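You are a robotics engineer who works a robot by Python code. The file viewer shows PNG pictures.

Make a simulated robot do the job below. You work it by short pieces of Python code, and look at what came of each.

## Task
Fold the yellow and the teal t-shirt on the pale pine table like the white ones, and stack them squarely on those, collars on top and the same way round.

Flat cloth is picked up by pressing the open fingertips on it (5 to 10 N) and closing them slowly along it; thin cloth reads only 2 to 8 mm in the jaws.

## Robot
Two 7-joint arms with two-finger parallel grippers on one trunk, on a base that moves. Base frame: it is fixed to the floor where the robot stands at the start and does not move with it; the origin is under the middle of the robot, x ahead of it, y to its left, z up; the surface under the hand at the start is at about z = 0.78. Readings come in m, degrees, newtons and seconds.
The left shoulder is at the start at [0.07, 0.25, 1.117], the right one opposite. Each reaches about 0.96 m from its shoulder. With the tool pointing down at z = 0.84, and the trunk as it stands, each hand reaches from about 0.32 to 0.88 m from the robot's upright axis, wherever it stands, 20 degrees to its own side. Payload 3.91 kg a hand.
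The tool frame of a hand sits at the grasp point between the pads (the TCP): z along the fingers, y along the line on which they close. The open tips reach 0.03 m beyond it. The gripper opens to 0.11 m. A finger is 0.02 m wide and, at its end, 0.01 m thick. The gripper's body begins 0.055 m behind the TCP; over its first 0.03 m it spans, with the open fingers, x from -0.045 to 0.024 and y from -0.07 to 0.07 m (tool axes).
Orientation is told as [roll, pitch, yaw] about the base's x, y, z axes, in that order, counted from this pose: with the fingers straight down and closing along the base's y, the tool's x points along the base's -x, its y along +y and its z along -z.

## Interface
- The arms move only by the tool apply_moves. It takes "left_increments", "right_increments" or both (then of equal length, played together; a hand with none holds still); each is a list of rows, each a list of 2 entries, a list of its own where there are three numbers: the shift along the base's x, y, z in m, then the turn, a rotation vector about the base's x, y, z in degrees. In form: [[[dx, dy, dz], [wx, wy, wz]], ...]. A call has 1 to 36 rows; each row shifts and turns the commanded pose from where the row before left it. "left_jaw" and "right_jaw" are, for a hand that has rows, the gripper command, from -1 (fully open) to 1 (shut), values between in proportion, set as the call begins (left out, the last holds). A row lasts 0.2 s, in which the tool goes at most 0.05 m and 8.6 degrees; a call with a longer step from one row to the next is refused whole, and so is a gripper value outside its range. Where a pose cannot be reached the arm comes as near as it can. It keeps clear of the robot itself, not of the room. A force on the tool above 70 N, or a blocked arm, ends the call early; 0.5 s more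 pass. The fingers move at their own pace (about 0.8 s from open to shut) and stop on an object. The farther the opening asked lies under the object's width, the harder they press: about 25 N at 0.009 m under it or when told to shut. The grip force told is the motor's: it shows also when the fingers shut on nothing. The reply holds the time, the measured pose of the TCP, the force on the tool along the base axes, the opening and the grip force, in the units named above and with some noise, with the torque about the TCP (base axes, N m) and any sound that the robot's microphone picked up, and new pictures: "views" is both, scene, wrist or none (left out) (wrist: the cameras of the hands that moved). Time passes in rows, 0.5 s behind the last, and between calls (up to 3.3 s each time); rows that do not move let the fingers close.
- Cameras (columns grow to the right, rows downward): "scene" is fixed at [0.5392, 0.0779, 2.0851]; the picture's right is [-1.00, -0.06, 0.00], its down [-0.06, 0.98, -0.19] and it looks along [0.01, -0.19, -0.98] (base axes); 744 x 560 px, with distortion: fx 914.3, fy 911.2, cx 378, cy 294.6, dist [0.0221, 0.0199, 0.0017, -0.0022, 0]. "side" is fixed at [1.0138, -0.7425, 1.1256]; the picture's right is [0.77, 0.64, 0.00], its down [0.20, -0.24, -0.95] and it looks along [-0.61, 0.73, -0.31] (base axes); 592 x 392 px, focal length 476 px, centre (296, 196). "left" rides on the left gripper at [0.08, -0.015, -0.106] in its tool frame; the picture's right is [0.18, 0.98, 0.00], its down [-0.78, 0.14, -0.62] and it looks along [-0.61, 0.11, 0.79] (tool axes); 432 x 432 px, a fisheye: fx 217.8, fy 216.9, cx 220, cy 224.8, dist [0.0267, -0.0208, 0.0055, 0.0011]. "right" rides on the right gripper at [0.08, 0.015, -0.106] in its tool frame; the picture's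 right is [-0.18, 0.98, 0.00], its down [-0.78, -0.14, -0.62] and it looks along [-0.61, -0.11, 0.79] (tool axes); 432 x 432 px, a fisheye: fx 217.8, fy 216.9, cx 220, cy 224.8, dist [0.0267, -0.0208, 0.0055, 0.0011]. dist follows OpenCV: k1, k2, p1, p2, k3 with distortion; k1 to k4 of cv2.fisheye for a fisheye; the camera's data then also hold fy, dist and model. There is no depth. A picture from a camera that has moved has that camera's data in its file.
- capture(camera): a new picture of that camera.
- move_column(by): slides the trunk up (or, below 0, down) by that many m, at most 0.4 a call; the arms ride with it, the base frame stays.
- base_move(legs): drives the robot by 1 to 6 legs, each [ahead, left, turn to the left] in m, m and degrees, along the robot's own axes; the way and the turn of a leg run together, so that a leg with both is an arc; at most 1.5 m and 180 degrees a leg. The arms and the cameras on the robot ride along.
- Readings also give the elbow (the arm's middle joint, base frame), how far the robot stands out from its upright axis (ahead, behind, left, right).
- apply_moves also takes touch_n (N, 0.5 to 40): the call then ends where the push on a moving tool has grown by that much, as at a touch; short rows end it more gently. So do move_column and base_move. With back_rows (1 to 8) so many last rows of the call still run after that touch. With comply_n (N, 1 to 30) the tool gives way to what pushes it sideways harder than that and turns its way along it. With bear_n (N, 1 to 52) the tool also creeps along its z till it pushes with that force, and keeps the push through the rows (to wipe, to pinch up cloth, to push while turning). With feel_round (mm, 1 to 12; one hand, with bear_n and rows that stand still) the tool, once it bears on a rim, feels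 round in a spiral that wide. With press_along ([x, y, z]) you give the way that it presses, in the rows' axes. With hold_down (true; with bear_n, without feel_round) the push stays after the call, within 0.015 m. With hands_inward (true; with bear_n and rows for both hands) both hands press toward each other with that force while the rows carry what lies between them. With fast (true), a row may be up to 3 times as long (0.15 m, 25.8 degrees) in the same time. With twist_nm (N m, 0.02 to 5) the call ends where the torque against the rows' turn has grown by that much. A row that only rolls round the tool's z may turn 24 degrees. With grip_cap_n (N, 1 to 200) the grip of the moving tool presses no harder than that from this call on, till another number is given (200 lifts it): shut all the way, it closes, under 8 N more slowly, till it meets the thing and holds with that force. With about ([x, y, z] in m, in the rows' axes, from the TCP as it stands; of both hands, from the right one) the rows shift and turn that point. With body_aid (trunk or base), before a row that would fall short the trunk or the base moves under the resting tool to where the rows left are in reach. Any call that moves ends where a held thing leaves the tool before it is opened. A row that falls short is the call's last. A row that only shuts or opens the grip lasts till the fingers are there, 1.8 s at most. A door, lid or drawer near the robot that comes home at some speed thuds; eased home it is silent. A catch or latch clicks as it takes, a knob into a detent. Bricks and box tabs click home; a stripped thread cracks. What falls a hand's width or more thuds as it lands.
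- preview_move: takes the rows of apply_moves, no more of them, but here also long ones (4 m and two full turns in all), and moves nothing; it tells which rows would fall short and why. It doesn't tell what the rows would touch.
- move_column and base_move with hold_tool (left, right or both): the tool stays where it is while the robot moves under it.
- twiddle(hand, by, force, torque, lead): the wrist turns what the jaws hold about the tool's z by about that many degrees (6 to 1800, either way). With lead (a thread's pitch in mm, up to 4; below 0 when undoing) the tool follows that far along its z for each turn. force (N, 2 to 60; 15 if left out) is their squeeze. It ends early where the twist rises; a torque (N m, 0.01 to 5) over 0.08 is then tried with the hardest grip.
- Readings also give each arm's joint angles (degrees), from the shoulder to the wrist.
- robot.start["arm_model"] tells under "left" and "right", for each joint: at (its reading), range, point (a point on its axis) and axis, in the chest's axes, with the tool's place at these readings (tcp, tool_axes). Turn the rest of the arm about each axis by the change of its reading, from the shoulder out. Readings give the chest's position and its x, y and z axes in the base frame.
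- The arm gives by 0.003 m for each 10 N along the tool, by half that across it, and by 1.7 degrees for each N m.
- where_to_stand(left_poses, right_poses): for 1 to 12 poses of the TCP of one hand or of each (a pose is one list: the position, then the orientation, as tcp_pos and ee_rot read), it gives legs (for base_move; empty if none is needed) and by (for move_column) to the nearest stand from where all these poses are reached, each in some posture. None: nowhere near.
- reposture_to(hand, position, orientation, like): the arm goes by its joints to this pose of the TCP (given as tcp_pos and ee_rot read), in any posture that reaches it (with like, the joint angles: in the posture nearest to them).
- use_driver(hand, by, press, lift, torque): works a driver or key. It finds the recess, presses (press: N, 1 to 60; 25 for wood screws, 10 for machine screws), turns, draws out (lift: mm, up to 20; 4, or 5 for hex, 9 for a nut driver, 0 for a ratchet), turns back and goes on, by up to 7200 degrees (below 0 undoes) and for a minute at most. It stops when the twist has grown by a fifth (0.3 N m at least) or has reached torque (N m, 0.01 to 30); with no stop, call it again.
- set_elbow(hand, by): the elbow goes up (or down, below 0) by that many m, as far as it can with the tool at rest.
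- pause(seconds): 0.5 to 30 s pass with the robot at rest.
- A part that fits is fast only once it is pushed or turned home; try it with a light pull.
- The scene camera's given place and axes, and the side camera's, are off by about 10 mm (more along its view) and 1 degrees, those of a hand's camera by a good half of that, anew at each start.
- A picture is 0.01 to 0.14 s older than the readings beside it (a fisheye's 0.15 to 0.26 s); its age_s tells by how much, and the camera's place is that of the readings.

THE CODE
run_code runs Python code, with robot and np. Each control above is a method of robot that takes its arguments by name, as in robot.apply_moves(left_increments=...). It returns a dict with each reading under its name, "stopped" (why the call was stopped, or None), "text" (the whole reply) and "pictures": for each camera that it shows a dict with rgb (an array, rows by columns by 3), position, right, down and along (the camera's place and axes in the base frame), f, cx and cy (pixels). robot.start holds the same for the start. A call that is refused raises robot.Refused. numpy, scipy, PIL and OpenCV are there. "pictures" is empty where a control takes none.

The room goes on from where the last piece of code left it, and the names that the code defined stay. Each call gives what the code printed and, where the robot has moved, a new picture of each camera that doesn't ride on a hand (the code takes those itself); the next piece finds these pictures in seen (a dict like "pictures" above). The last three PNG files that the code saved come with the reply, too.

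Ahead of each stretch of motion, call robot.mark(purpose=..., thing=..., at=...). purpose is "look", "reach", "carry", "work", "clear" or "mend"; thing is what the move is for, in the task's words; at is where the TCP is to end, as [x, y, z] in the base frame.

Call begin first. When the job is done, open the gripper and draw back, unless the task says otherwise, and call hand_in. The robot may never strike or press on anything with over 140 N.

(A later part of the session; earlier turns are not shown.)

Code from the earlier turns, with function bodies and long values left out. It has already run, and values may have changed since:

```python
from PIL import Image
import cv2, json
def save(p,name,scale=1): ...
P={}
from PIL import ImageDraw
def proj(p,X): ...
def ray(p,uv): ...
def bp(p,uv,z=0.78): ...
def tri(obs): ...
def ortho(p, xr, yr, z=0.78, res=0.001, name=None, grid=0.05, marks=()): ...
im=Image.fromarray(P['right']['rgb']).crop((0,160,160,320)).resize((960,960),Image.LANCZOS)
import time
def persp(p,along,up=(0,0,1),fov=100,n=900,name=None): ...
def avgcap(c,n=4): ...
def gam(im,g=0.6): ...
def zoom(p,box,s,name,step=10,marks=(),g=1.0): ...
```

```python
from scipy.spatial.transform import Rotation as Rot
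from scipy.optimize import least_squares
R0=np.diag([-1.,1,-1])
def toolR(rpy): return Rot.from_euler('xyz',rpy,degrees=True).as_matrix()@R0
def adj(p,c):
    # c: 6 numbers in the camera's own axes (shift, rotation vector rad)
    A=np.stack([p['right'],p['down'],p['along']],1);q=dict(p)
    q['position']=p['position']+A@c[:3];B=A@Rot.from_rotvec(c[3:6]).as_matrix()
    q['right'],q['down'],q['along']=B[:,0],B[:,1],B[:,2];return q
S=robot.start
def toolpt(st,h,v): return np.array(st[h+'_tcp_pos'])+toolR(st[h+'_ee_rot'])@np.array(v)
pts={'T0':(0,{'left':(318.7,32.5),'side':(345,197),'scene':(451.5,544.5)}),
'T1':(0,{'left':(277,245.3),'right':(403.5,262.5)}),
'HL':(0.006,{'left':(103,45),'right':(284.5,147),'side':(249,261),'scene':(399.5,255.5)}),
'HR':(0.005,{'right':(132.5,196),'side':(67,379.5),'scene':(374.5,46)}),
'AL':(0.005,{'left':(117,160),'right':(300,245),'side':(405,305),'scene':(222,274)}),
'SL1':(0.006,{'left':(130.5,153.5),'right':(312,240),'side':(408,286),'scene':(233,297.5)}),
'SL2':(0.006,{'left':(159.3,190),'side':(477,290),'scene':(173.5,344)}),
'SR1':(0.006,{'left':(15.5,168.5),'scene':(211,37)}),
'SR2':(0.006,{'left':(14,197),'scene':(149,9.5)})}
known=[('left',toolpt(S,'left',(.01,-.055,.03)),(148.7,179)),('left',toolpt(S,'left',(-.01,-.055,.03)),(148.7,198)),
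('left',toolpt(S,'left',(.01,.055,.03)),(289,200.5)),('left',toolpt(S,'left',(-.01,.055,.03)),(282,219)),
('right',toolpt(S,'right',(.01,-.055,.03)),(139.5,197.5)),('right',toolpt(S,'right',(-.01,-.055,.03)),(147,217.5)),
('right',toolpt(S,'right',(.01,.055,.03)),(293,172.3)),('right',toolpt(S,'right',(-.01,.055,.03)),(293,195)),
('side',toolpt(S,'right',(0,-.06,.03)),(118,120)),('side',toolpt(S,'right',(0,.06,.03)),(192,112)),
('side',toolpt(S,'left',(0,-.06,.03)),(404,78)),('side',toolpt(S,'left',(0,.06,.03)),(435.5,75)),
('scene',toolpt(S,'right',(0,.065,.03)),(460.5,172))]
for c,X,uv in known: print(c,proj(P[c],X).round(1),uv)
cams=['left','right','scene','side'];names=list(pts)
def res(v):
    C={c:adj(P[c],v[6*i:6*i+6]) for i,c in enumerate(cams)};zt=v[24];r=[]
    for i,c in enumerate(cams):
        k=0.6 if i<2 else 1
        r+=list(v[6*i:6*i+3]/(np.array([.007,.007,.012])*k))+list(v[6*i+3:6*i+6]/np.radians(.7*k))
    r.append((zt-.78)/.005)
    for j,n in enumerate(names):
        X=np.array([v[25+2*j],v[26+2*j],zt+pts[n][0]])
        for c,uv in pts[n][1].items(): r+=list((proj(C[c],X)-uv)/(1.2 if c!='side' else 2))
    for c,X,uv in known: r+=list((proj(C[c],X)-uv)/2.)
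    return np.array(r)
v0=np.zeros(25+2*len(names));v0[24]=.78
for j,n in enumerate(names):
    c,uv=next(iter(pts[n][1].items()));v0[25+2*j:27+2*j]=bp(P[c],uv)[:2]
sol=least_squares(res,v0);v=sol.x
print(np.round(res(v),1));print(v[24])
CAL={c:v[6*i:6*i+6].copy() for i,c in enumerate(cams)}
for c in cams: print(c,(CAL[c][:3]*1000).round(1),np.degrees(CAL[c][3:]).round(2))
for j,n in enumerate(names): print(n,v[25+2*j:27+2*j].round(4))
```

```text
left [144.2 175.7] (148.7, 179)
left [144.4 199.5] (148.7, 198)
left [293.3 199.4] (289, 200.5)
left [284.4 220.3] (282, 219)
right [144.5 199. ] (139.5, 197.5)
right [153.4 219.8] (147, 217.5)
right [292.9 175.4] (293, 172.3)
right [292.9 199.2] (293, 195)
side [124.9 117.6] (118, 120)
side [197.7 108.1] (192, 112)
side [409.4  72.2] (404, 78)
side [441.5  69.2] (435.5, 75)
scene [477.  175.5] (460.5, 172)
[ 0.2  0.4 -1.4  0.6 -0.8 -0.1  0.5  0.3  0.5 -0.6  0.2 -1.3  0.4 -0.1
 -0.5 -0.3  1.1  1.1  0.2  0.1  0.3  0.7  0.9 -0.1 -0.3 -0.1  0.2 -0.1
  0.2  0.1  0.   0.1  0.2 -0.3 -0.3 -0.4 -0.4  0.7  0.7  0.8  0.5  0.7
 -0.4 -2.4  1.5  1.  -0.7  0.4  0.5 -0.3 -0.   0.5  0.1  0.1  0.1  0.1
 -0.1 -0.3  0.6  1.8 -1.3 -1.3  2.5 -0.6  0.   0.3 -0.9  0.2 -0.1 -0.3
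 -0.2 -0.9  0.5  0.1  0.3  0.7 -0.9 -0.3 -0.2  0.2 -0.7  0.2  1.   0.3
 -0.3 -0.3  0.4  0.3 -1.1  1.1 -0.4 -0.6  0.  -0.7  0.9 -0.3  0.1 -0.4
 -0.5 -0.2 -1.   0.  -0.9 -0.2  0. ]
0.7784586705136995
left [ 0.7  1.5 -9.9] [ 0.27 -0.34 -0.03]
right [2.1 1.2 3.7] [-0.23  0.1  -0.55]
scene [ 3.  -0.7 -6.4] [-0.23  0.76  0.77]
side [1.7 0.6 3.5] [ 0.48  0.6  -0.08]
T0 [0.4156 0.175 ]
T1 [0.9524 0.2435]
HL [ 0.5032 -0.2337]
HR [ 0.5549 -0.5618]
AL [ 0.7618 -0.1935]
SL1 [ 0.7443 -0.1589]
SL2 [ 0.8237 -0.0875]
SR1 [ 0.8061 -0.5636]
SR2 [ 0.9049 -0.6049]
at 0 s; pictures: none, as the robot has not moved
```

```python
ZT=0.7785
def cap(c,n=3): return adj(avgcap(c,n),CAL[c])
Q={c:adj(P[c],CAL[c]) for c in cams}
print('pole foot',bp(Q['right'],(120,131),0))
foot=bp(Q['right'],(120,131),0)
for z in [0,.4,.8,1.0]: print(z,proj(Q['right'],foot+[0,0,z]))
print('side table legs',bp(Q['right'],(96,92),0),bp(Q['right'],(112,126),0),'table leg',bp(Q['right'],(132,139),0),bp(Q['right'],(313,86),0))
print('table near right corner',bp(Q['right'],(35,217),ZT))
print('near edge',[bp(Q['scene'],uv,ZT).round(3) for uv in [(404.5,0),(428,280),(451.5,544.5)]])
print('far edge',[bp(Q['scene'],uv,ZT).round(3) for uv in [(52,0),(55,280),(58,559)]])
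print('base front',[bp(Q['scene'],uv,z).round(3) for uv in [(486,430)] for z in (0.05,.2)])
zoom(Q['right'],(0,80,160,320),5,'a.png',20,marks=[proj(Q['right'],foot+[0,0,z]) for z in np.arange(0,1.2,.1)],g=.6)
ortho(Q['scene'],(0.35,1.1),(-0.75,0.35),z=ZT+.005,name='b.png')
ortho(Q['left'],(0.35,1.1),(-0.75,0.35),z=ZT+.005,name='c.png')
```

```text
pole foot [ 0.5121971  -0.92927865  0.        ]
0 [119.98994809 131.00335197]
0.4 [ 83.42167986 157.0614789 ]
0.8 [ 20.59536693 213.77039495]
1.0 [-21.37917497 264.51863083]
side table legs [ 0.24503844 -0.99708994  0.        ] [ 0.46865335 -0.96747408  0.        ] table leg [ 0.57874351 -0.87389876  0.        ] [0.4481043  0.14275471 0.        ]
table near right corner [ 0.54556191 -0.9032534   0.7785    ]
near edge [array([ 0.513, -0.645,  0.778]), array([ 0.461, -0.199,  0.778]), array([0.416, 0.175, 0.778])]
far edge [array([ 1.055, -0.615,  0.778]), array([ 1.003, -0.174,  0.778]), array([0.955, 0.215, 0.778])]
base front [array([ 0.28, -0.02,  0.05]), array([ 0.299, -0.012,  0.2  ])]
at 0 s; pictures: a.png, b.png, c.png
```

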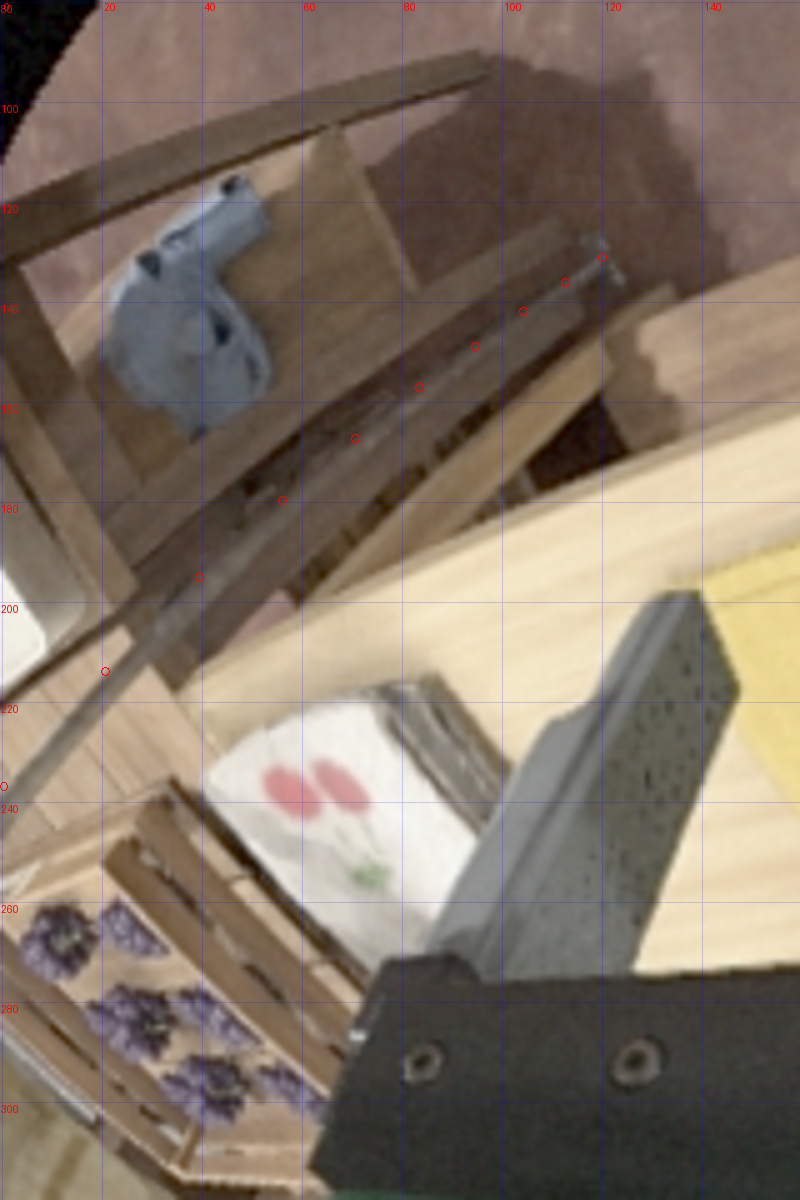

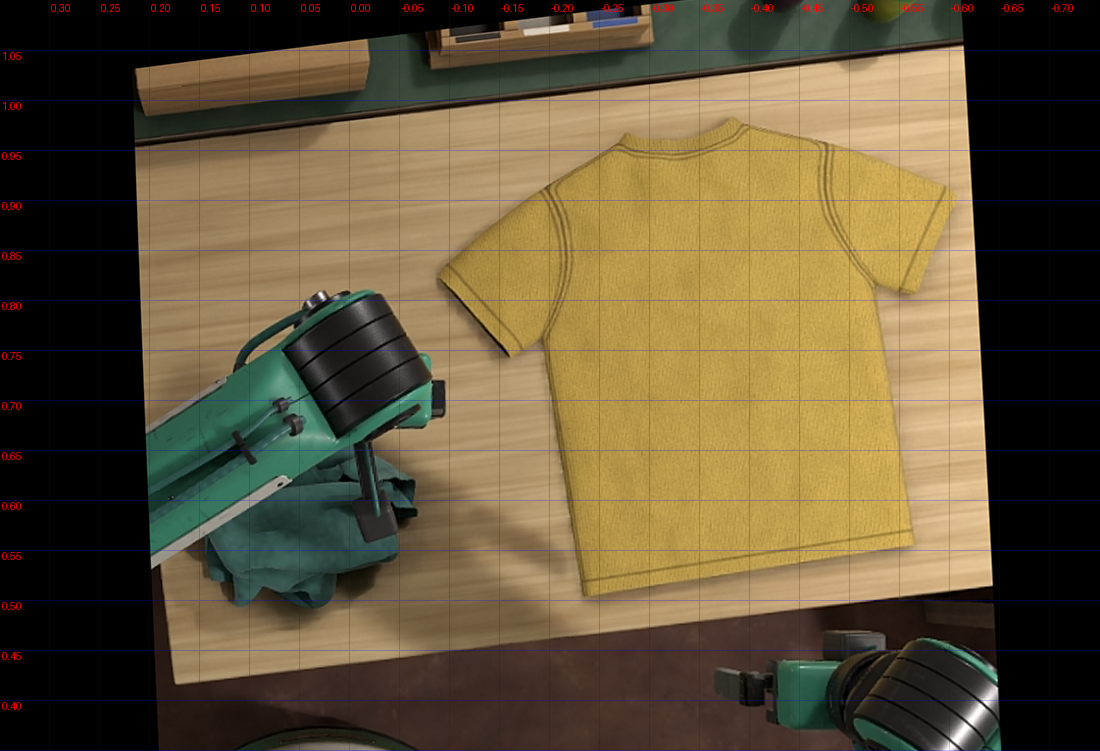

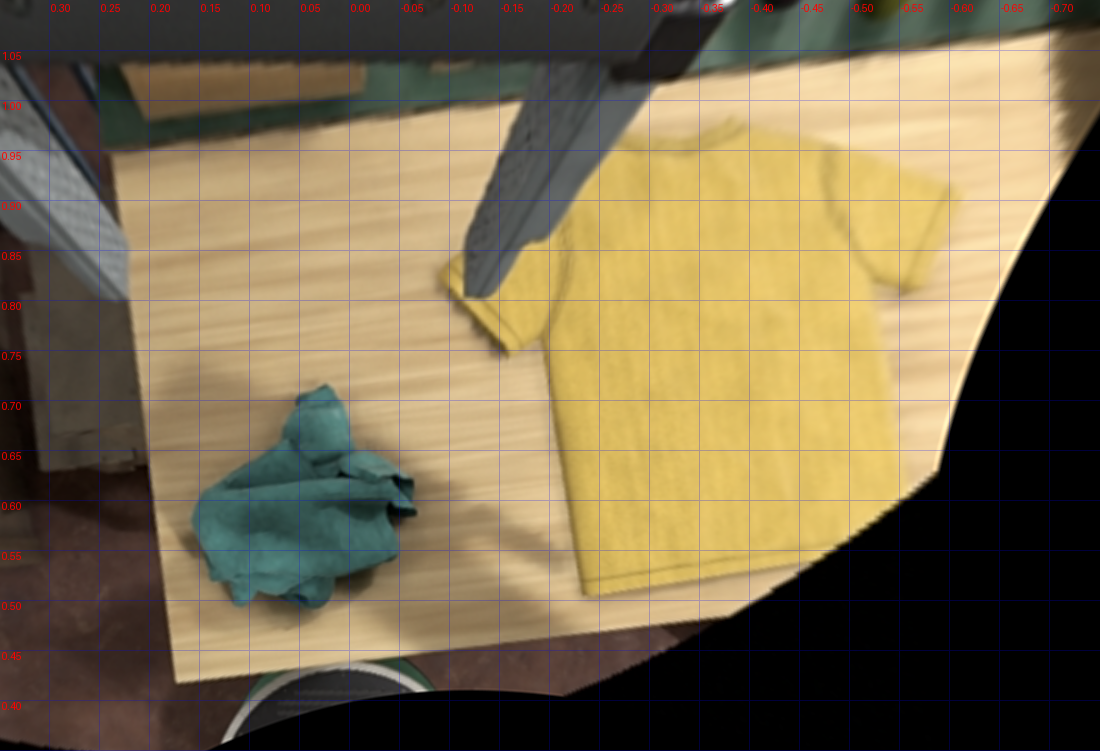

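```python
from scipy.spatial.transform import Slerp
from scipy.interpolate import PchipInterpolator
ST=dict(robot.start)
def upd(r):
    for k,v in r.items():
        if k not in('pictures','text'): ST[k]=v
    return r
def pos(h): return np.array(ST[h+'_tcp_pos'],float)
def rot(h): return Rot.from_euler('xyz',ST[h+'_ee_rot'],degrees=True)
def ori(yaw,lean=0,lean_dir=0):
    # tool down, closing along (yaw+90); the hand's body leans by `lean` deg toward compass angle lean_dir
    ax=np.array([-np.sin(np.radians(lean_dir)),np.cos(np.radians(lean_dir)),0])
    return Rot.from_rotvec(ax*np.radians(lean))*Rot.from_euler('z',yaw,degrees=True)
def jaw(w): return float(np.clip(1-2*w/0.11,-1,1))
def rows_from(ps,rs):
    return [[(ps[i+1]-ps[i]).round(5).tolist(),np.degrees((rs[i+1]*rs[i].inv()).as_rotvec()).round(3).tolist()] for i in range(len(ps)-1)]
def dense(h,wps,knots=None):
    ps=[pos(h)]+[np.array(w[0],float) for w in wps];rs=[rot(h)]
    for w in wps: rs.append(w[1] if w[1] is not None else rs[-1])
    if knots is None:
        d=[max(np.linalg.norm(ps[i+1]-ps[i])/.05,np.degrees((rs[i+1]*rs[i].inv()).magnitude())/8.6,1e-3) for i in range(len(wps))]
        knots=np.r_[0,np.cumsum(d)]
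    knots=np.array(knots,float)/knots[-1]
    return PchipInterpolator(knots,np.array(ps)),Slerp(knots,Rot.concatenate(rs))
def plan(L=None,R=None,v=0.04,w=7.5,knots=None,n=None,ease=0.5):
    F={h:dense(h,x,knots) for h,x in(('left',L),('right',R)) if x}
    for N in ([n] if n else range(1,200)):
        t=np.linspace(0,1,N+1);t=np.clip((1-ease)*t+ease*(1-np.cos(np.pi*t))/2,0,1);out={};ok=True
        for h,(fp,fr) in F.items():
            rr=fr(t);out[h]=rows_from(fp(t),[rr[i] for i in range(N+1)])
            ok&=max(np.linalg.norm(a[0]) for a in out[h])<=v and max(np.linalg.norm(a[1]) for a in out[h])<=w
        if ok: break
    return {h+'_increments':x for h,x in out.items()}
def brief(r):
    s='t=%.1f stopped=%s'%(r['time_s'],r['stopped'])
    for h in('left','right'):
        if h+'_tcp_pos' in r: s+='\n %s p=%s r=%s F=%s w=%s g=%s elb=%s'%(h,r[h+'_tcp_pos'],r[h+'_ee_rot'],r[h+'_wrist_force'],r[h+'_grip_width'],r[h+'_grip_force'],r[h+'_elbow'])
    print(s)
    ex=[l for l in r['text'].split('\n') if not l.startswith(('left_','right_','time_s','trunk travel','robot x','stands out','chest '))]
    if ex: print(' |',' / '.join(ex))
def run(pl,**k):
    N=len(next(iter(pl.values())));m=-(-N//36);sz=-(-N//m)
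    for i in range(0,N,sz):
        r=upd(robot.apply_moves(**{a:b[i:i+sz] for a,b in pl.items()},**k))
        if r['stopped']: break
    brief(r);return r
def prev(pl):
    r=robot.preview_move(**pl);print(len(next(iter(pl.values()))),'rows:',r['text']);return r
pl=plan(R=[((0.575,-0.535,1.06),ori(9))])
r=prev(pl);print({k:v for k,v in r.items() if k!='text'})
print(robot.where_to_stand(left_poses=[[.89,-.58,.81,0,0,9],[.82,-.11,.81,0,0,9]],right_poses=[[.575,-.535,.81,0,0,9],[.52,-.26,.81,0,0,9]])['text'])
```

```text
8 rows: every row is in reach
{'stopped': None, 'every row is in reach': '', 'pictures': {}}
legs: [[0.15, -0.45, 0.0], [0.0, 0.0, -15.0]]
by: -0.1
at 0 s; pictures: scene, side
```

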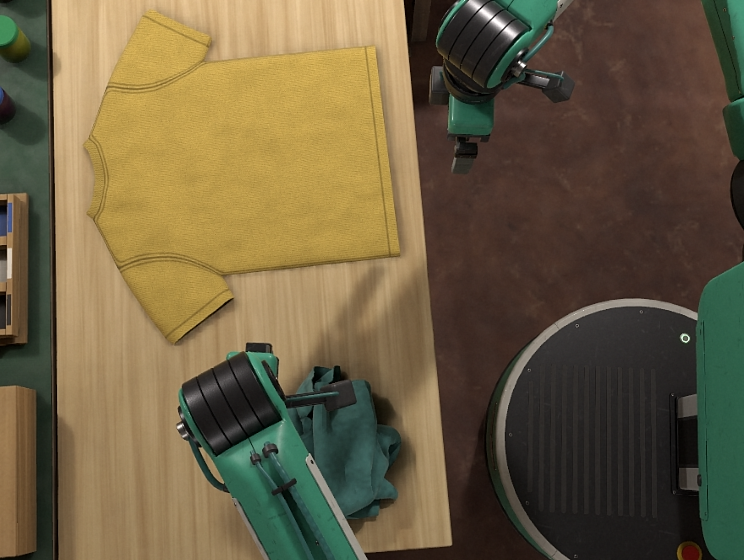

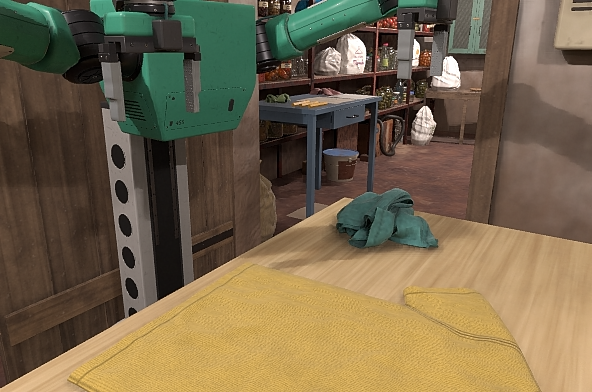

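```python
AM=robot.start['arm_model']
def fk(h,q,chest=None):
    m=AM[h];R=np.eye(3);t=np.zeros(3);J=[];A=[]
    for i in range(7):
        a=np.array(m['axis'][i]);a=a/np.linalg.norm(a);p=np.array(m['point'][i])
        J.append(R@p+t);A.append(R@a)
        Ri=Rot.from_rotvec(a*np.radians(q[i]-m['at'][i])).as_matrix()
        t=R@(p-Ri@p)+t;R=R@Ri
    T=R@np.array(m['tcp'])+t;M=R@np.array(m['tool_axes']).T;J=np.array(J);A=np.array(A)
    if chest is not None:
        c,C=chest;T=C@T+c;M=C@M;J=J@C.T+c;A=A@C.T
    return T,M,J,A
def chest_now(): return np.array(ST['chest position']),np.array(ST['chest axes']).T
def chest_at(x,y,hd,z=1.117): return np.array([x,y,z]),Rot.from_euler('z',hd,degrees=True).as_matrix()
def ik(h,p,r,chest,q0,it=60):
    q=np.array(q0,float);lo,hi=np.array(AM[h]['range']).T;Mt=r.as_matrix()@R0
    for _ in range(it):
        T,M,J,A=fk(h,q,chest);e=np.r_[p-T,Rot.from_matrix(Mt@M.T).as_rotvec()*.3]
        if np.linalg.norm(e)<2e-4: break
        Jm=np.r_[np.cross(A,T-J).T,A.T*.3]
        marg=np.minimum(q-lo,hi-q);W=np.diag(np.clip(marg/25,.05,1))
        dq=W@Jm.T@np.linalg.solve(Jm@W@Jm.T+1e-4*np.eye(6),e)
        q=np.clip(q+np.clip(np.degrees(dq),-8,8),lo+1,hi-1)
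    T,M,J,A=fk(h,q,chest)
    return q,np.linalg.norm(p-T)+.3*Rot.from_matrix(Mt@M.T).magnitude(),J
for h in('left','right'):
    T,M,J,A=fk(h,ST[h+'_joint angles'],chest_now());print(T.round(3),M.round(2).tolist(),J[3].round(3))
Lp=[((.895,-.585,.81),ori(9)),((.92,-.42,.97),ori(9)),((.87,-.26,.83),ori(9,30,99)),((.825,-.11,.81),ori(9)),((.88,-.43,.83),ori(9,30,-81)),((.95,-.41,.81),ori(9)),((.93,-.27,.81),ori(9))]
Rp=[((.575,-.545,.81),ori(9)),((.555,-.42,.83),ori(9,30,99)),((.53,-.25,.81),ori(9)),((.545,-.37,.83),ori(9,30,-81))]
for stand in [(.15,-.33,-30,1.117),(.15,-.36,-25,1.07),(.15,-.40,-20,1.05),(.15,-.45,-15,1.02)]:
    ch=chest_at(*stand);print(stand)
    for h,PP in(('left',Lp),('right',Rp)):
        q=ST[h+'_joint angles']
        for p,r in PP:
            q,e,J=ik(h,np.array(p),r,ch,q);print('  ',h,p,round(e,4),q.round(0),J[3].round(2))
```

```text
[0.649 0.03  1.112] [[-1.0, 0.0, 0.01], [0.0, 1.0, -0.01], [-0.01, -0.01, -1.0]] [0.439 0.332 1.25 ]
[ 0.436 -0.345  1.063] [[-1.0, 0.0, 0.01], [0.0, 1.0, -0.0], [-0.01, -0.0, -1.0]] [ 0.197 -0.623  1.191]
(0.15, -0.33, -30, 1.117)
   left (0.895, -0.585, 0.81) 0.0 [  86.   14. -105.   46.   98.  -76.   71.] [ 0.71 -0.28  1.09]
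   left (0.92, -0.42, 0.97) 0.0001 [ 101.   38. -104.   71.  101.  -87.   71.] [ 0.73 -0.1   1.18]
   left (0.87, -0.26, 0.83) 0.0 [ 73.  73. -88.  98. 100. -51.  57.] [0.63 0.12 1.08]
   left (0.825, -0.11, 0.81) 0.0 [ 80.  82. -97. 104.  85. -74.  61.] [0.59 0.16 1.1 ]
   left (0.88, -0.43, 0.83) 0.0 [  85.   24. -101.   59.   84. -106.   74.] [ 0.73 -0.2   1.08]
   left (0.95, -0.41, 0.81) 0.0 [ 76.  36. -83.  62.  81. -84.  64.] [ 0.72 -0.12  1.04]
   left (0.93, -0.27, 0.81) 0.0 [ 73.  55. -81.  79.  82. -83.  62.] [0.69 0.01 1.05]
   right (0.575, -0.545, 0.81) 0.0 [  87.   15. -105.  104.  -96.   76. -129.] [ 0.38 -0.85  1.09]
   right (0.555, -0.42, 0.83) 0.0 [  92.  -15. -110.   98.  -99.   98. -106.] [ 0.47 -0.67  1.12]
   right (0.53, -0.25, 0.81) 0.0 [  78.  -22. -100.   91. -101.   84. -105.] [ 0.47 -0.61  1.04]
   right (0.545, -0.37, 0.83) 0.0 [  77.    7.  -96.  104.  -87.   60. -126.] [ 0.4  -0.8   1.03]
(0.15, -0.36, -25, 1.07)
   left (0.895, -0.585, 0.81) 0.0 [  90.   11. -104.   47.   99.  -80.   70.] [ 0.7  -0.28  1.06]
   left (0.92, -0.42, 0.97) 0.0 [ 104.   33. -102.   67.  102.  -91.   67.] [ 0.71 -0.12  1.15]
   left (0.87, -0.26, 0.83) 0.0 [ 77.  70. -85.  96. 102. -58.  55.] [0.61 0.11 1.04]
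   left (0.825, -0.11, 0.81) 0.0 [ 85.  79. -95. 102.  87. -81.  58.] [0.57 0.15 1.06]
   left (0.88, -0.43, 0.83) 0.0002 [  89.   21. -101.   60.   86. -108.   72.] [ 0.71 -0.21  1.06]
   left (0.95, -0.41, 0.81) 0.0 [ 80.  32. -83.  61.  82. -88.  62.] [ 0.71 -0.13  1.02]
   left (0.93, -0.27, 0.81) 0.0 [ 78.  51. -81.  77.  83. -88.  59.] [0.68 0.   1.02]
   right (0.575, -0.545, 0.81) 0.0 [  91.   18. -103.  109.  -92.   78. -122.] [ 0.41 -0.87  1.08]
   right (0.555, -0.42, 0.83) 0.0 [  98.  -14. -107.  100.  -92.   99. -102.] [ 0.5  -0.67  1.12]
   right (0.53, -0.25, 0.81) 0.0 [  85.  -21.  -97.   92.  -95.   85. -100.] [ 0.5  -0.62  1.04]
   right (0.545, -0.37, 0.83) 0.0 [  81.    9.  -93.  108.  -86.   61. -118.] [ 0.44 -0.82  1.01]
(0.15, -0.4, -20, 1.05)
   left (0.895, -0.585, 0.81) 0.0 [  91.    9. -104.   48.  100.  -81.   67.] [ 0.69 -0.28  1.05]
   left (0.92, -0.42, 0.97) 0.0 [ 105.   30. -101.   64.  103.  -93.   63.] [ 0.68 -0.13  1.14]
   left (0.87, -0.26, 0.83) 0.0 [ 78.  66. -83.  93. 104. -63.  51.] [0.59 0.09 1.02]
   left (0.825, -0.11, 0.81) 0.0 [ 88.  75. -95.  98.  88. -83.  53.] [0.55 0.13 1.04]
   left (0.88, -0.43, 0.83) 0.0001 [  91.   19. -101.   60.   86. -109.   69.] [ 0.7  -0.22  1.05]
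   left (0.95, -0.41, 0.81) 0.0 [ 82.  29. -83.  59.  83. -89.  58.] [ 0.69 -0.14  1.01]
   left (0.93, -0.27, 0.81) 0.0 [ 80.  48. -82.  74.  83. -89.  55.] [ 0.66 -0.02  1.01]
   right (0.575, -0.545, 0.81) 0.0 [  93.   18. -101.  112.  -91.   79. -115.] [ 0.45 -0.89  1.07]
   right (0.555, -0.42, 0.83) 0.0 [ 100.  -14. -106.   99.  -87.  100.  -98.] [ 0.52 -0.68  1.12]
   right (0.53, -0.25, 0.81) 0.0016 [ 83. -22. -93.  90. -97.  90. -97.] [ 0.52 -0.62  1.  ]
   right (0.545, -0.37, 0.83) 0.0 [  73.    8.  -83.  110.  -94.   71. -110.] [ 0.47 -0.82  0.94]
(0.15, -0.45, -15, 1.02)
   left (0.895, -0.585, 0.81) 0.0 [  93.    8. -102.   50.  100.  -83.   65.] [ 0.67 -0.29  1.04]
   left (0.92, -0.42, 0.97) 0.0 [ 106.   27. -100.   61.  104.  -95.   57.] [ 0.66 -0.16  1.12]
   left (0.87, -0.26, 0.83) 0.0 [ 81.  63. -81.  88. 106. -68.  46.] [0.56 0.06 0.99]
   left (0.825, -0.11, 0.81) 0.0 [ 91.  71. -94.  93.  90. -87.  46.] [0.52 0.1  1.02]
   left (0.88, -0.43, 0.83) 0.0 [  93.   17. -101.   60.   86. -110.   65.] [ 0.68 -0.23  1.04]
   left (0.95, -0.41, 0.81) 0.0 [ 85.  27. -83.  57.  84. -92.  54.] [ 0.67 -0.16  0.99]
   left (0.93, -0.27, 0.81) 0.0 [ 84.  44. -82.  70.  85. -92.  49.] [ 0.64 -0.05  0.99]
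   right (0.575, -0.545, 0.81) 0.0 [  96.   17.  -99.  114.  -88.   81. -108.] [ 0.5  -0.9   1.06]
   right (0.555, -0.42, 0.83) 0.0001 [ 104.  -16. -104.   96.  -81.  101.  -96.] [ 0.54 -0.68  1.11]
   right (0.53, -0.25, 0.81) 0.0395 [ 85. -22. -90.  85. -94.  91. -94.] [ 0.54 -0.64  0.99]
   right (0.545, -0.37, 0.83) 0.0 [  69.    4.  -76.  109.  -99.   79. -103.] [ 0.51 -0.81  0.88]
at 0 s; pictures: none, as the robot has not moved
```

```python
robot.mark(purpose='reach',thing='yellow t-shirt',at=[0.575,-0.535,1.04])
pl=plan(L=[((0.765,0.18,1.06),ori(41))],R=[((0.575,-0.535,1.04),ori(9))])
prev(pl)
r=run(pl,left_jaw=jaw(.045),right_jaw=jaw(.045))
A1=cap('right');A1l=cap('left');S1=cap('scene')
save(A1,'a.png',2)
ortho(A1,(0.4,1.0),(-1.1,-0.4),z=0.82,res=.0007,name='b.png')
Image.fromarray(gam(persp(A1,(0.2,-1,-0.6)))).save('c.png')
```

```text
8 rows: every row is in reach
t=2.9 stopped=None
 left p=[0.764, 0.1813, 1.0603] r=[0.0, -0.4, 40.9] F=[0.0, 0.1, -0.4] w=0.0449 g=0.0 elb=[0.44, 0.368, 1.215]
 right p=[0.5735, -0.5336, 1.0413] r=[0.0, -0.1, 9.0] F=[-0.1, 0.6, 0.3] w=0.0452 g=0.0 elb=[0.214, -0.6199, 1.1679]
 | left joints allow a turn about the tool's z of: [240.0, -100.0] / right joints allow a turn about the tool's z of: [340.0, 0.0]
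at 3 s; pictures: scene, side, a.png, b.png, c.png
```

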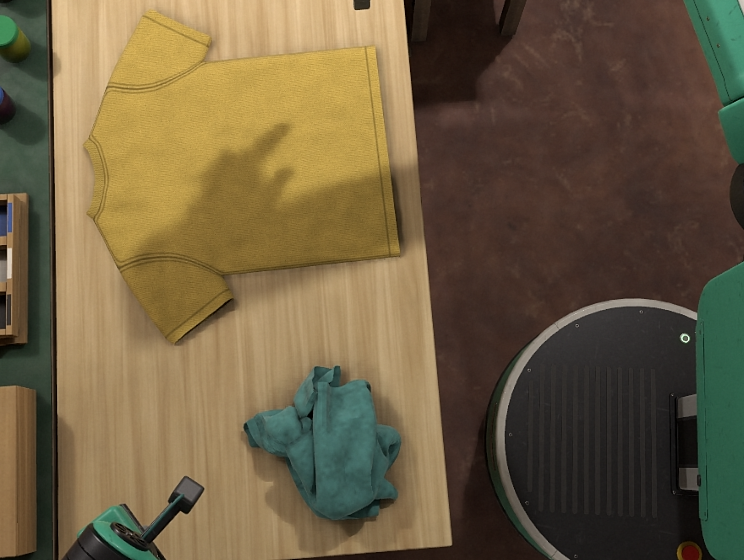

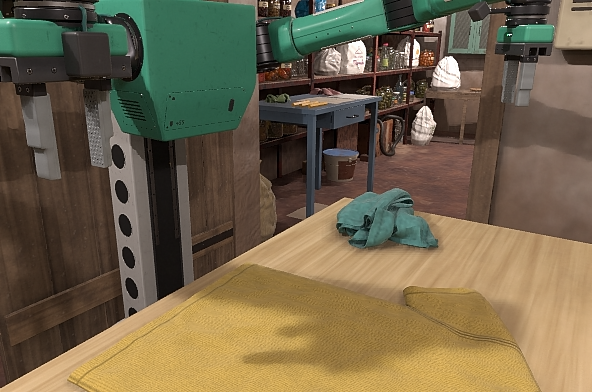

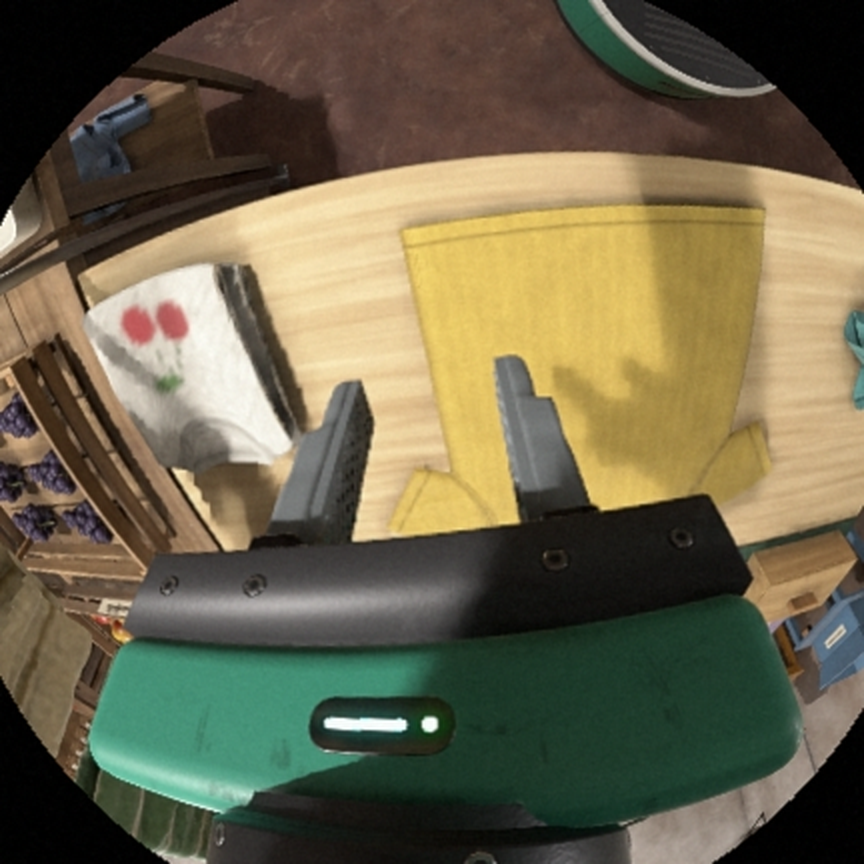

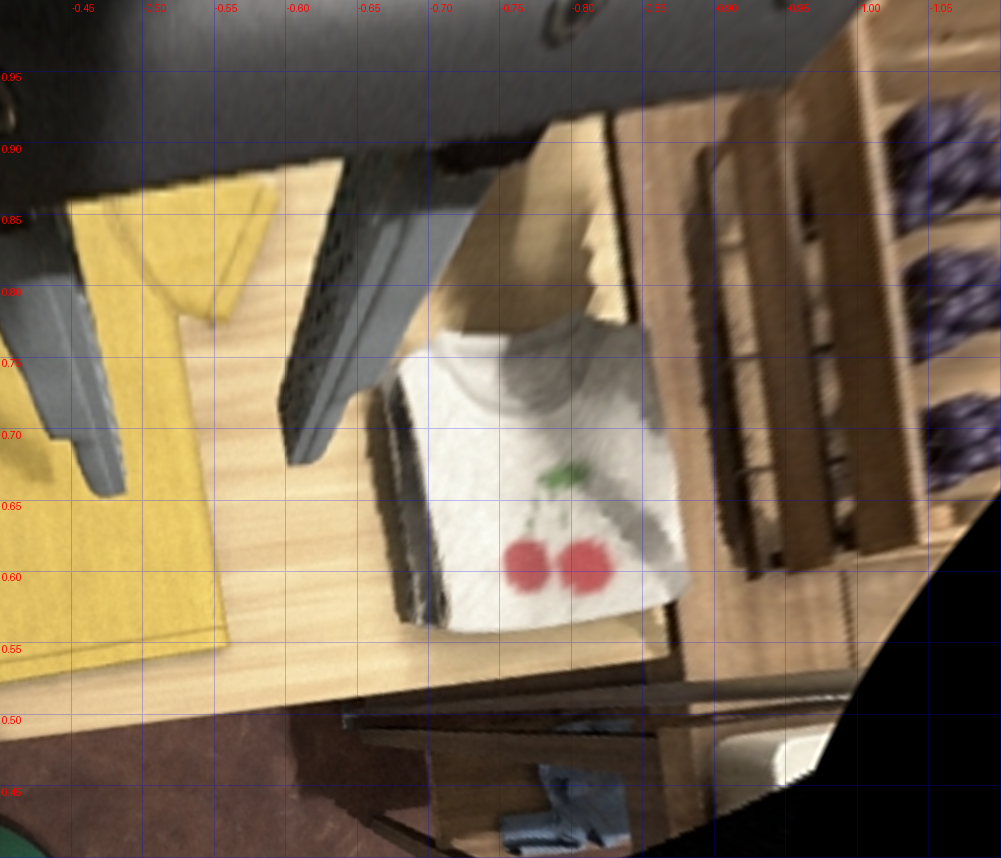

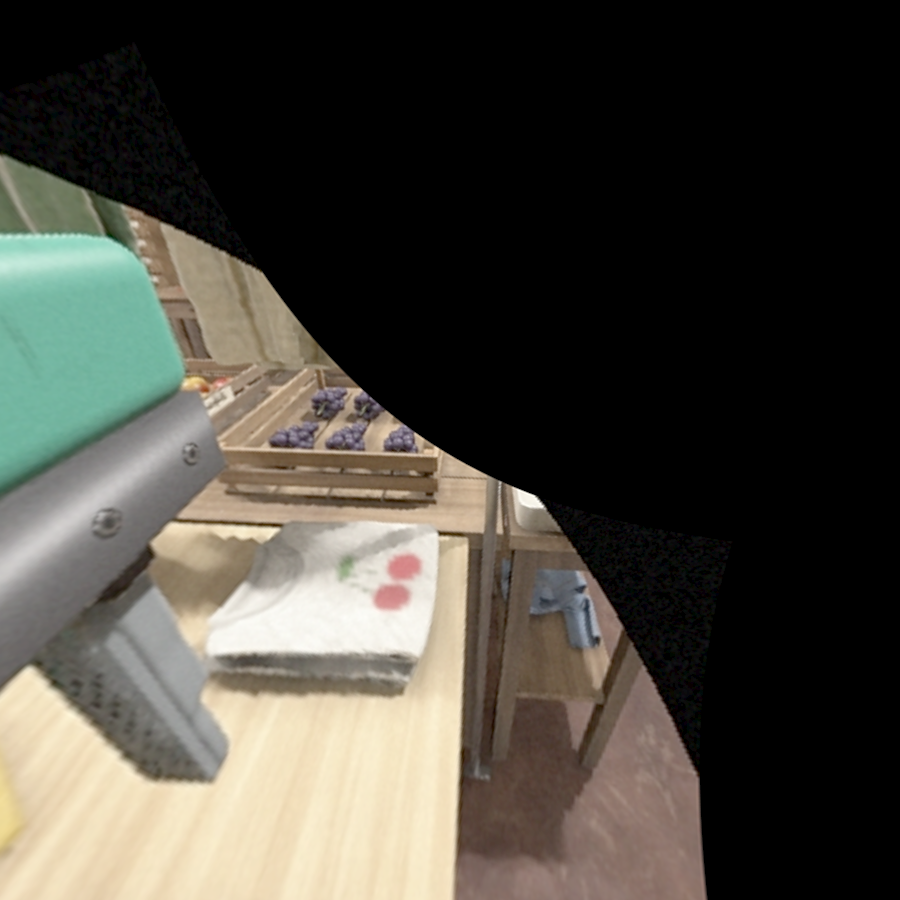

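```python
for n,a,b in [('cherry1',(57.7,238.3),(68.5,161.5)),('cherry2',(67.5,236.7),(85.5,159.5)),('leaf',(73.2,255),(84.5,191)),('corner',(40.3,234),(41.5,158))]:
    print(n,tri([(Q['right'],a),(A1,b)]))
print(ST['right_joint angles'])
robot.mark(purpose='reach',thing='yellow t-shirt',at=[0.575,-0.535,1.04])
r=upd(robot.base_move(legs=[[0.1165,-0.1365,-16]],hold_tool='right'));brief(r);print(r['robot x, y, heading'],r['right_joint angles'])
```

```text
cherry1 (array([ 0.60123649, -0.80430397,  0.82321153]), [0.4821324368951575, 0.6990820817736304])
cherry2 (array([ 0.60338783, -0.76665463,  0.82061192]), [0.3705208233240116, 0.5400416925469058])
leaf (array([ 0.66466621, -0.78969637,  0.82375707]), [0.2097854093250012, 0.3106261287901515])
corner (array([ 0.58729601, -0.88806609,  0.80787144]), [0.36051895450001303, 0.5136501891863173])
[111.0, 70.3, -100.2, 87.4, -83.6, 99.7, -171.9]
t=7.2 stopped=None
 left p=[0.8805, -0.188, 1.0605] r=[0.0, -0.4, 24.9] F=[0.1, 0.3, 0.0] w=0.0449 g=0.1 elb=[0.62, 0.0798, 1.215]
 right p=[0.5739, -0.5339, 1.0416] r=[-0.1, 0.2, 9.1] F=[0.0, 0.5, 0.5] w=0.0452 g=0.1 elb=[0.2759, -0.7561, 1.2079]
[0.0946, -0.1485, -15.9] [109.3, 47.5, -97.5, 104.4, -76.0, 93.5, -148.7]
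at 7 s; pictures: scene, side
```

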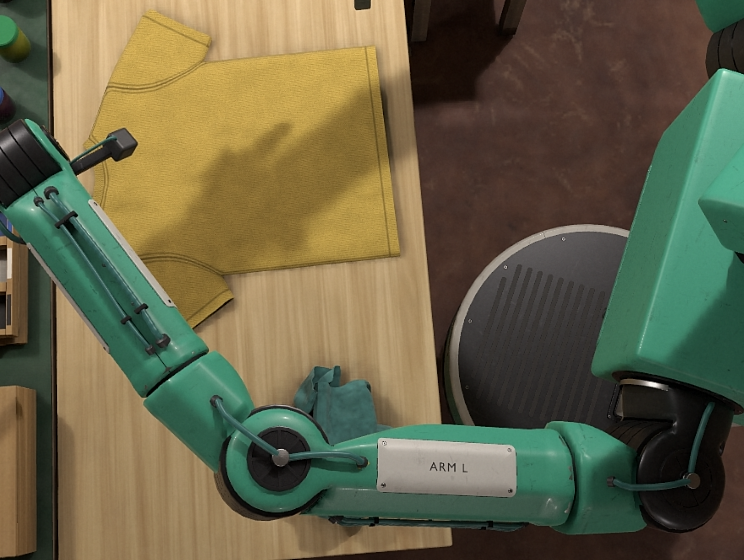

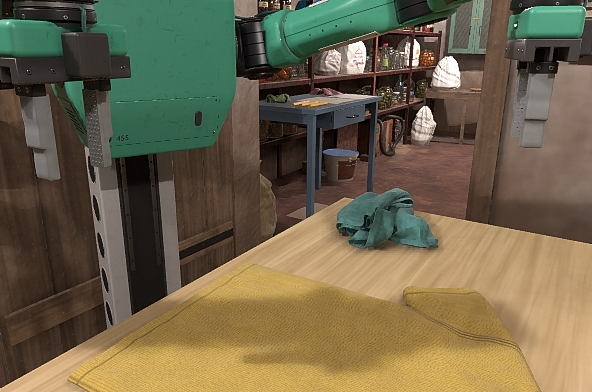

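```python
r=upd(robot.base_move(legs=[[0.1165,-0.1365,-16]],hold_tool='right'));brief(r);print(r['robot x, y, heading'],r['right_joint angles'],r['left_joint angles'])
B1=cap('left');B2=cap('right')
save(B1,'a.png',2)
ortho(B1,(0.45,1.1),(-1.0,-0.3),z=0.82,res=.0007,name='b.png')
zoom(B2,(30,110,170,260),7,'c.png',10)
```

```text
t=11.4 stopped=None
 left p=[0.8931, -0.5736, 1.0601] r=[0.0, -0.3, 8.8] F=[0.3, 0.0, 0.3] w=0.0449 g=0.0 elb=[0.7161, -0.244, 1.2149]
 right p=[0.5755, -0.5335, 1.0414] r=[-0.2, 0.1, 9.1] F=[0.3, 0.4, 0.5] w=0.0452 g=0.0 elb=[0.3531, -0.8299, 1.243]
[0.1436, -0.3227, -31.9] [108.9, 13.1, -92.5, 103.0, -71.9, 87.9, -132.1] [105.5, 19.9, -99.5, 53.9, 103.7, -95.0, 74.3]
at 11 s; pictures: scene, side, a.png, b.png, c.png
```

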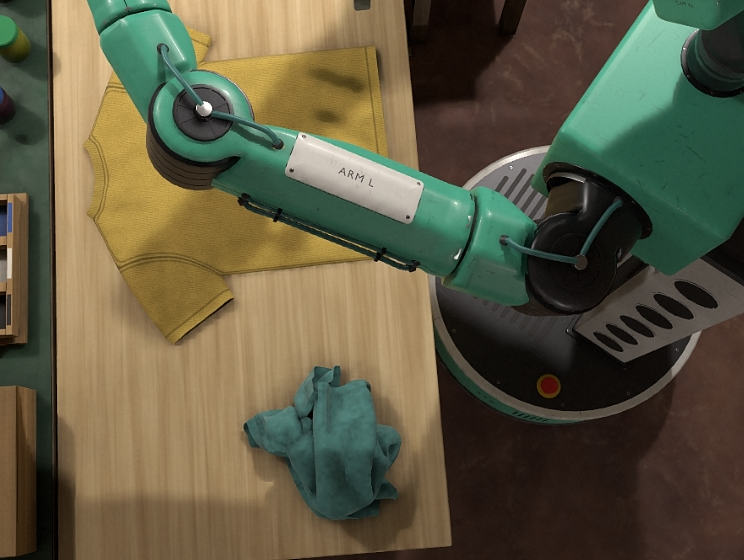

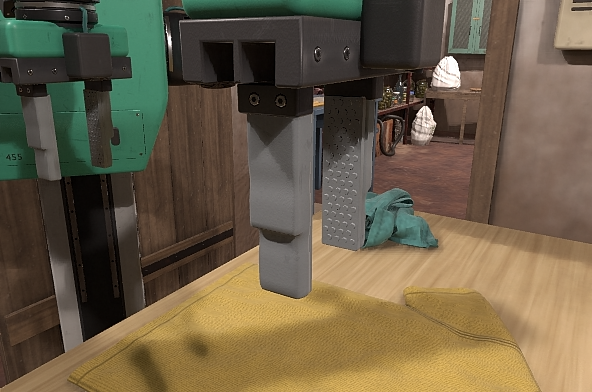

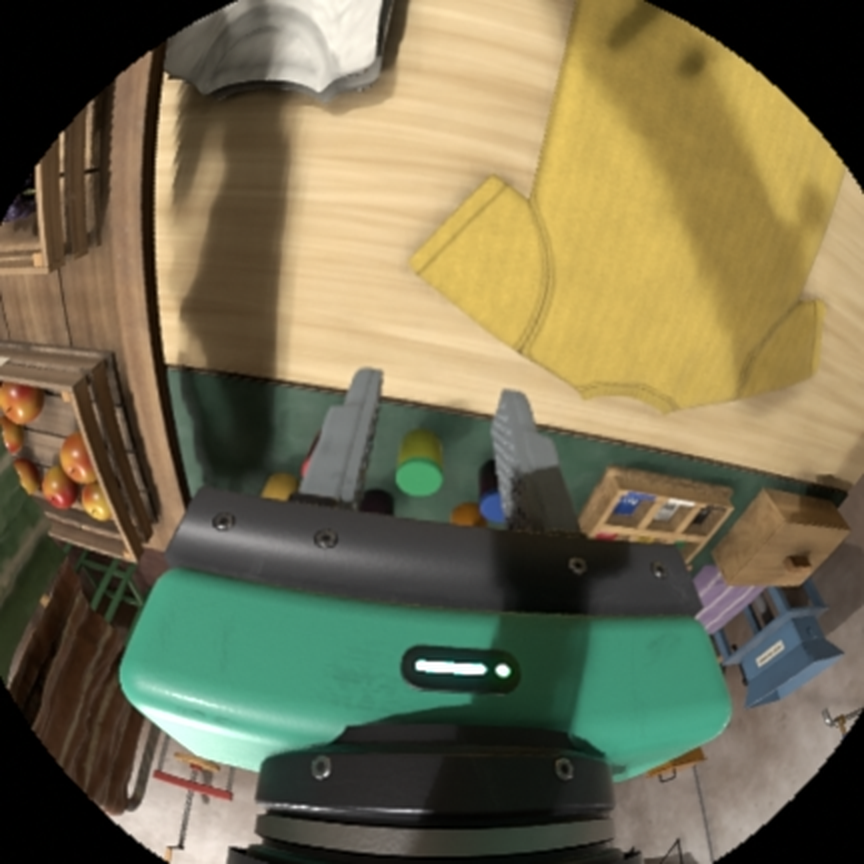

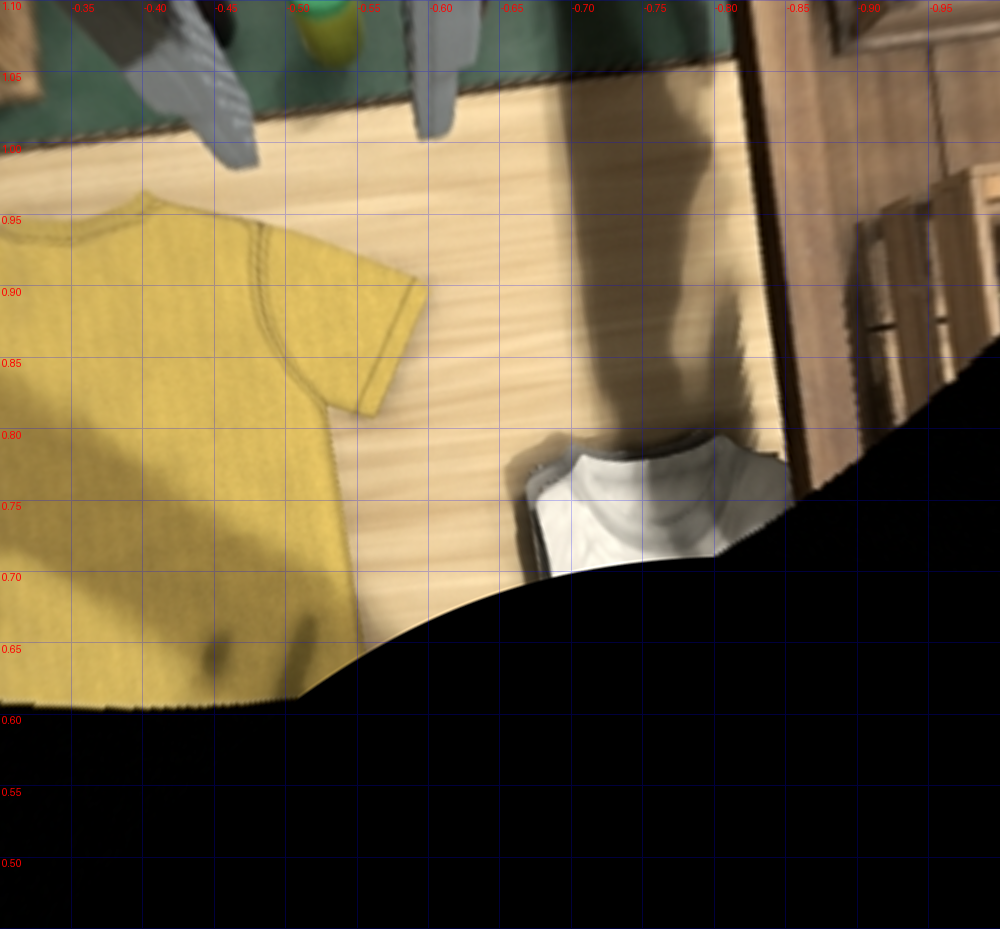

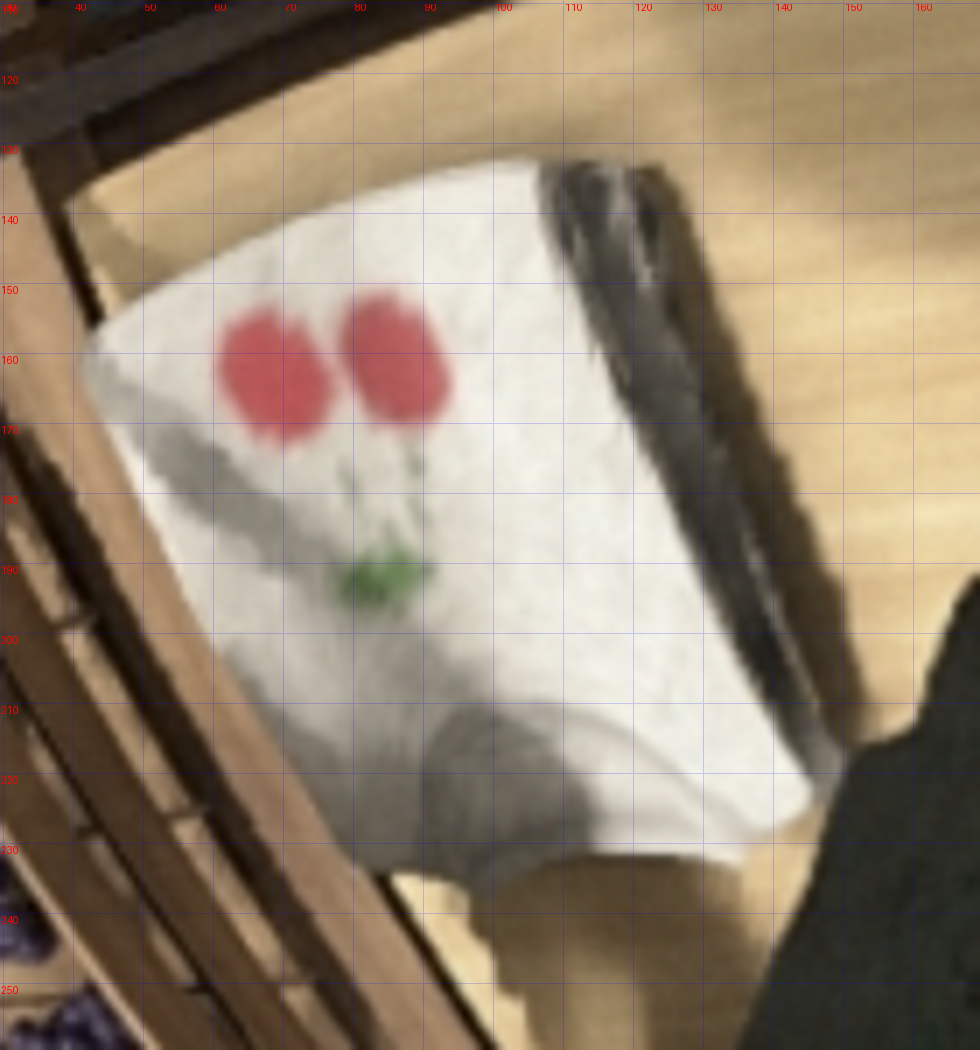

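```python
zoom(B1,(70,0,220,70),8,'a.png',10)
for n,a,b in [('collarL',(164,44.5),(135.5,232.5)),('collarR',(103,47),(98,237)),('shL',(189,29.5),(145.5,223))]:
    print(n,tri([(B1,a),(B2,b)]))
for z in (.812,.822):
    print(z,[bp(B2,uv,z)[:2].round(3) for uv in [(106.5,132.5),(41,158),(145.5,223),(80,233),(135.5,232.5),(98,237)]])
print('bottom',bp(B2,(124,133),ZT),bp(B2,(150,216),ZT))
# yellow shirt
Y={'HL':(399.5,255.5),'HR':(374.5,46),'AL':(222,274),'AR':(205,62),'SL1':(233,297.5),'SL2':(173.5,344),'SR1':(211,37),'SR2':(149,9.5),'CL':(86.5,214),'CR':(83.5,145),'ShL':(119,269),'ShR':(106,89)}
Yw={k:bp(S1,v,ZT+.005)[:2] for k,v in Y.items()}
hm=(Yw['HL']+Yw['HR'])/2;cm=(Yw['CL']+Yw['CR'])/2;ax=(cm-hm)/np.linalg.norm(cm-hm);lat=np.array([-ax[1],ax[0]])
print(np.degrees(np.arctan2(ax[1],ax[0])),hm)
for k,v in Yw.items(): print(k,v.round(3),((v-hm)@ax).round(3),((v-hm)@lat).round(3))
print('HR right cam',bp(B2,(200.5,114.7),ZT+.005),'SR2 left cam',bp(B1,(204,131),ZT+.005),'SR1',bp(B1,(246,87.5),ZT+.005))
```

```text
collarL (array([ 0.77701827, -0.7064144 ,  0.81459306]), [2.621935309200404, 1.975094976133502])
collarR (array([ 0.79464653, -0.81112813,  0.80995028]), [1.7663316649776812, 1.3365752650400389])
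shL (array([ 0.74588708, -0.67471487,  0.82278126]), [2.3702094374232545, 1.8315618967176495])
0.812 [array([ 0.564, -0.718]), array([ 0.587, -0.888]), array([ 0.754, -0.684]), array([ 0.782, -0.862]), array([ 0.779, -0.712]), array([ 0.793, -0.813])]
0.822 [array([ 0.562, -0.712]), array([ 0.585, -0.877]), array([ 0.746, -0.679]), array([ 0.773, -0.852]), array([ 0.771, -0.707]), array([ 0.785, -0.805])]
bottom [ 0.57699079 -0.70190254  0.7785    ] [ 0.76062695 -0.68435974  0.7785    ]
8.957532481257658 [ 0.53011803 -0.39801674]
HL [ 0.504 -0.233] 0.0 0.167
HR [ 0.556 -0.563] -0.0 -0.167
AL [ 0.762 -0.193] 0.261 0.166
AR [ 0.813 -0.523] 0.26 -0.168
SL1 [ 0.743 -0.159] 0.248 0.203
SL2 [ 0.823 -0.087] 0.338 0.261
SR1 [ 0.807 -0.565] 0.247 -0.208
SR2 [ 0.905 -0.605] 0.338 -0.263
CL [ 0.967 -0.275] 0.451 0.054
CR [ 0.982 -0.381] 0.449 -0.054
ShL [ 0.912 -0.194] 0.409 0.142
ShR [ 0.958 -0.472] 0.411 -0.139
HR right cam [ 0.55549094 -0.56281508  0.7835    ] SR2 left cam [ 0.90768071 -0.59932442  0.7835    ] SR1 [ 0.80905453 -0.55710462  0.7835    ]
at 11 s; pictures: a.png
```

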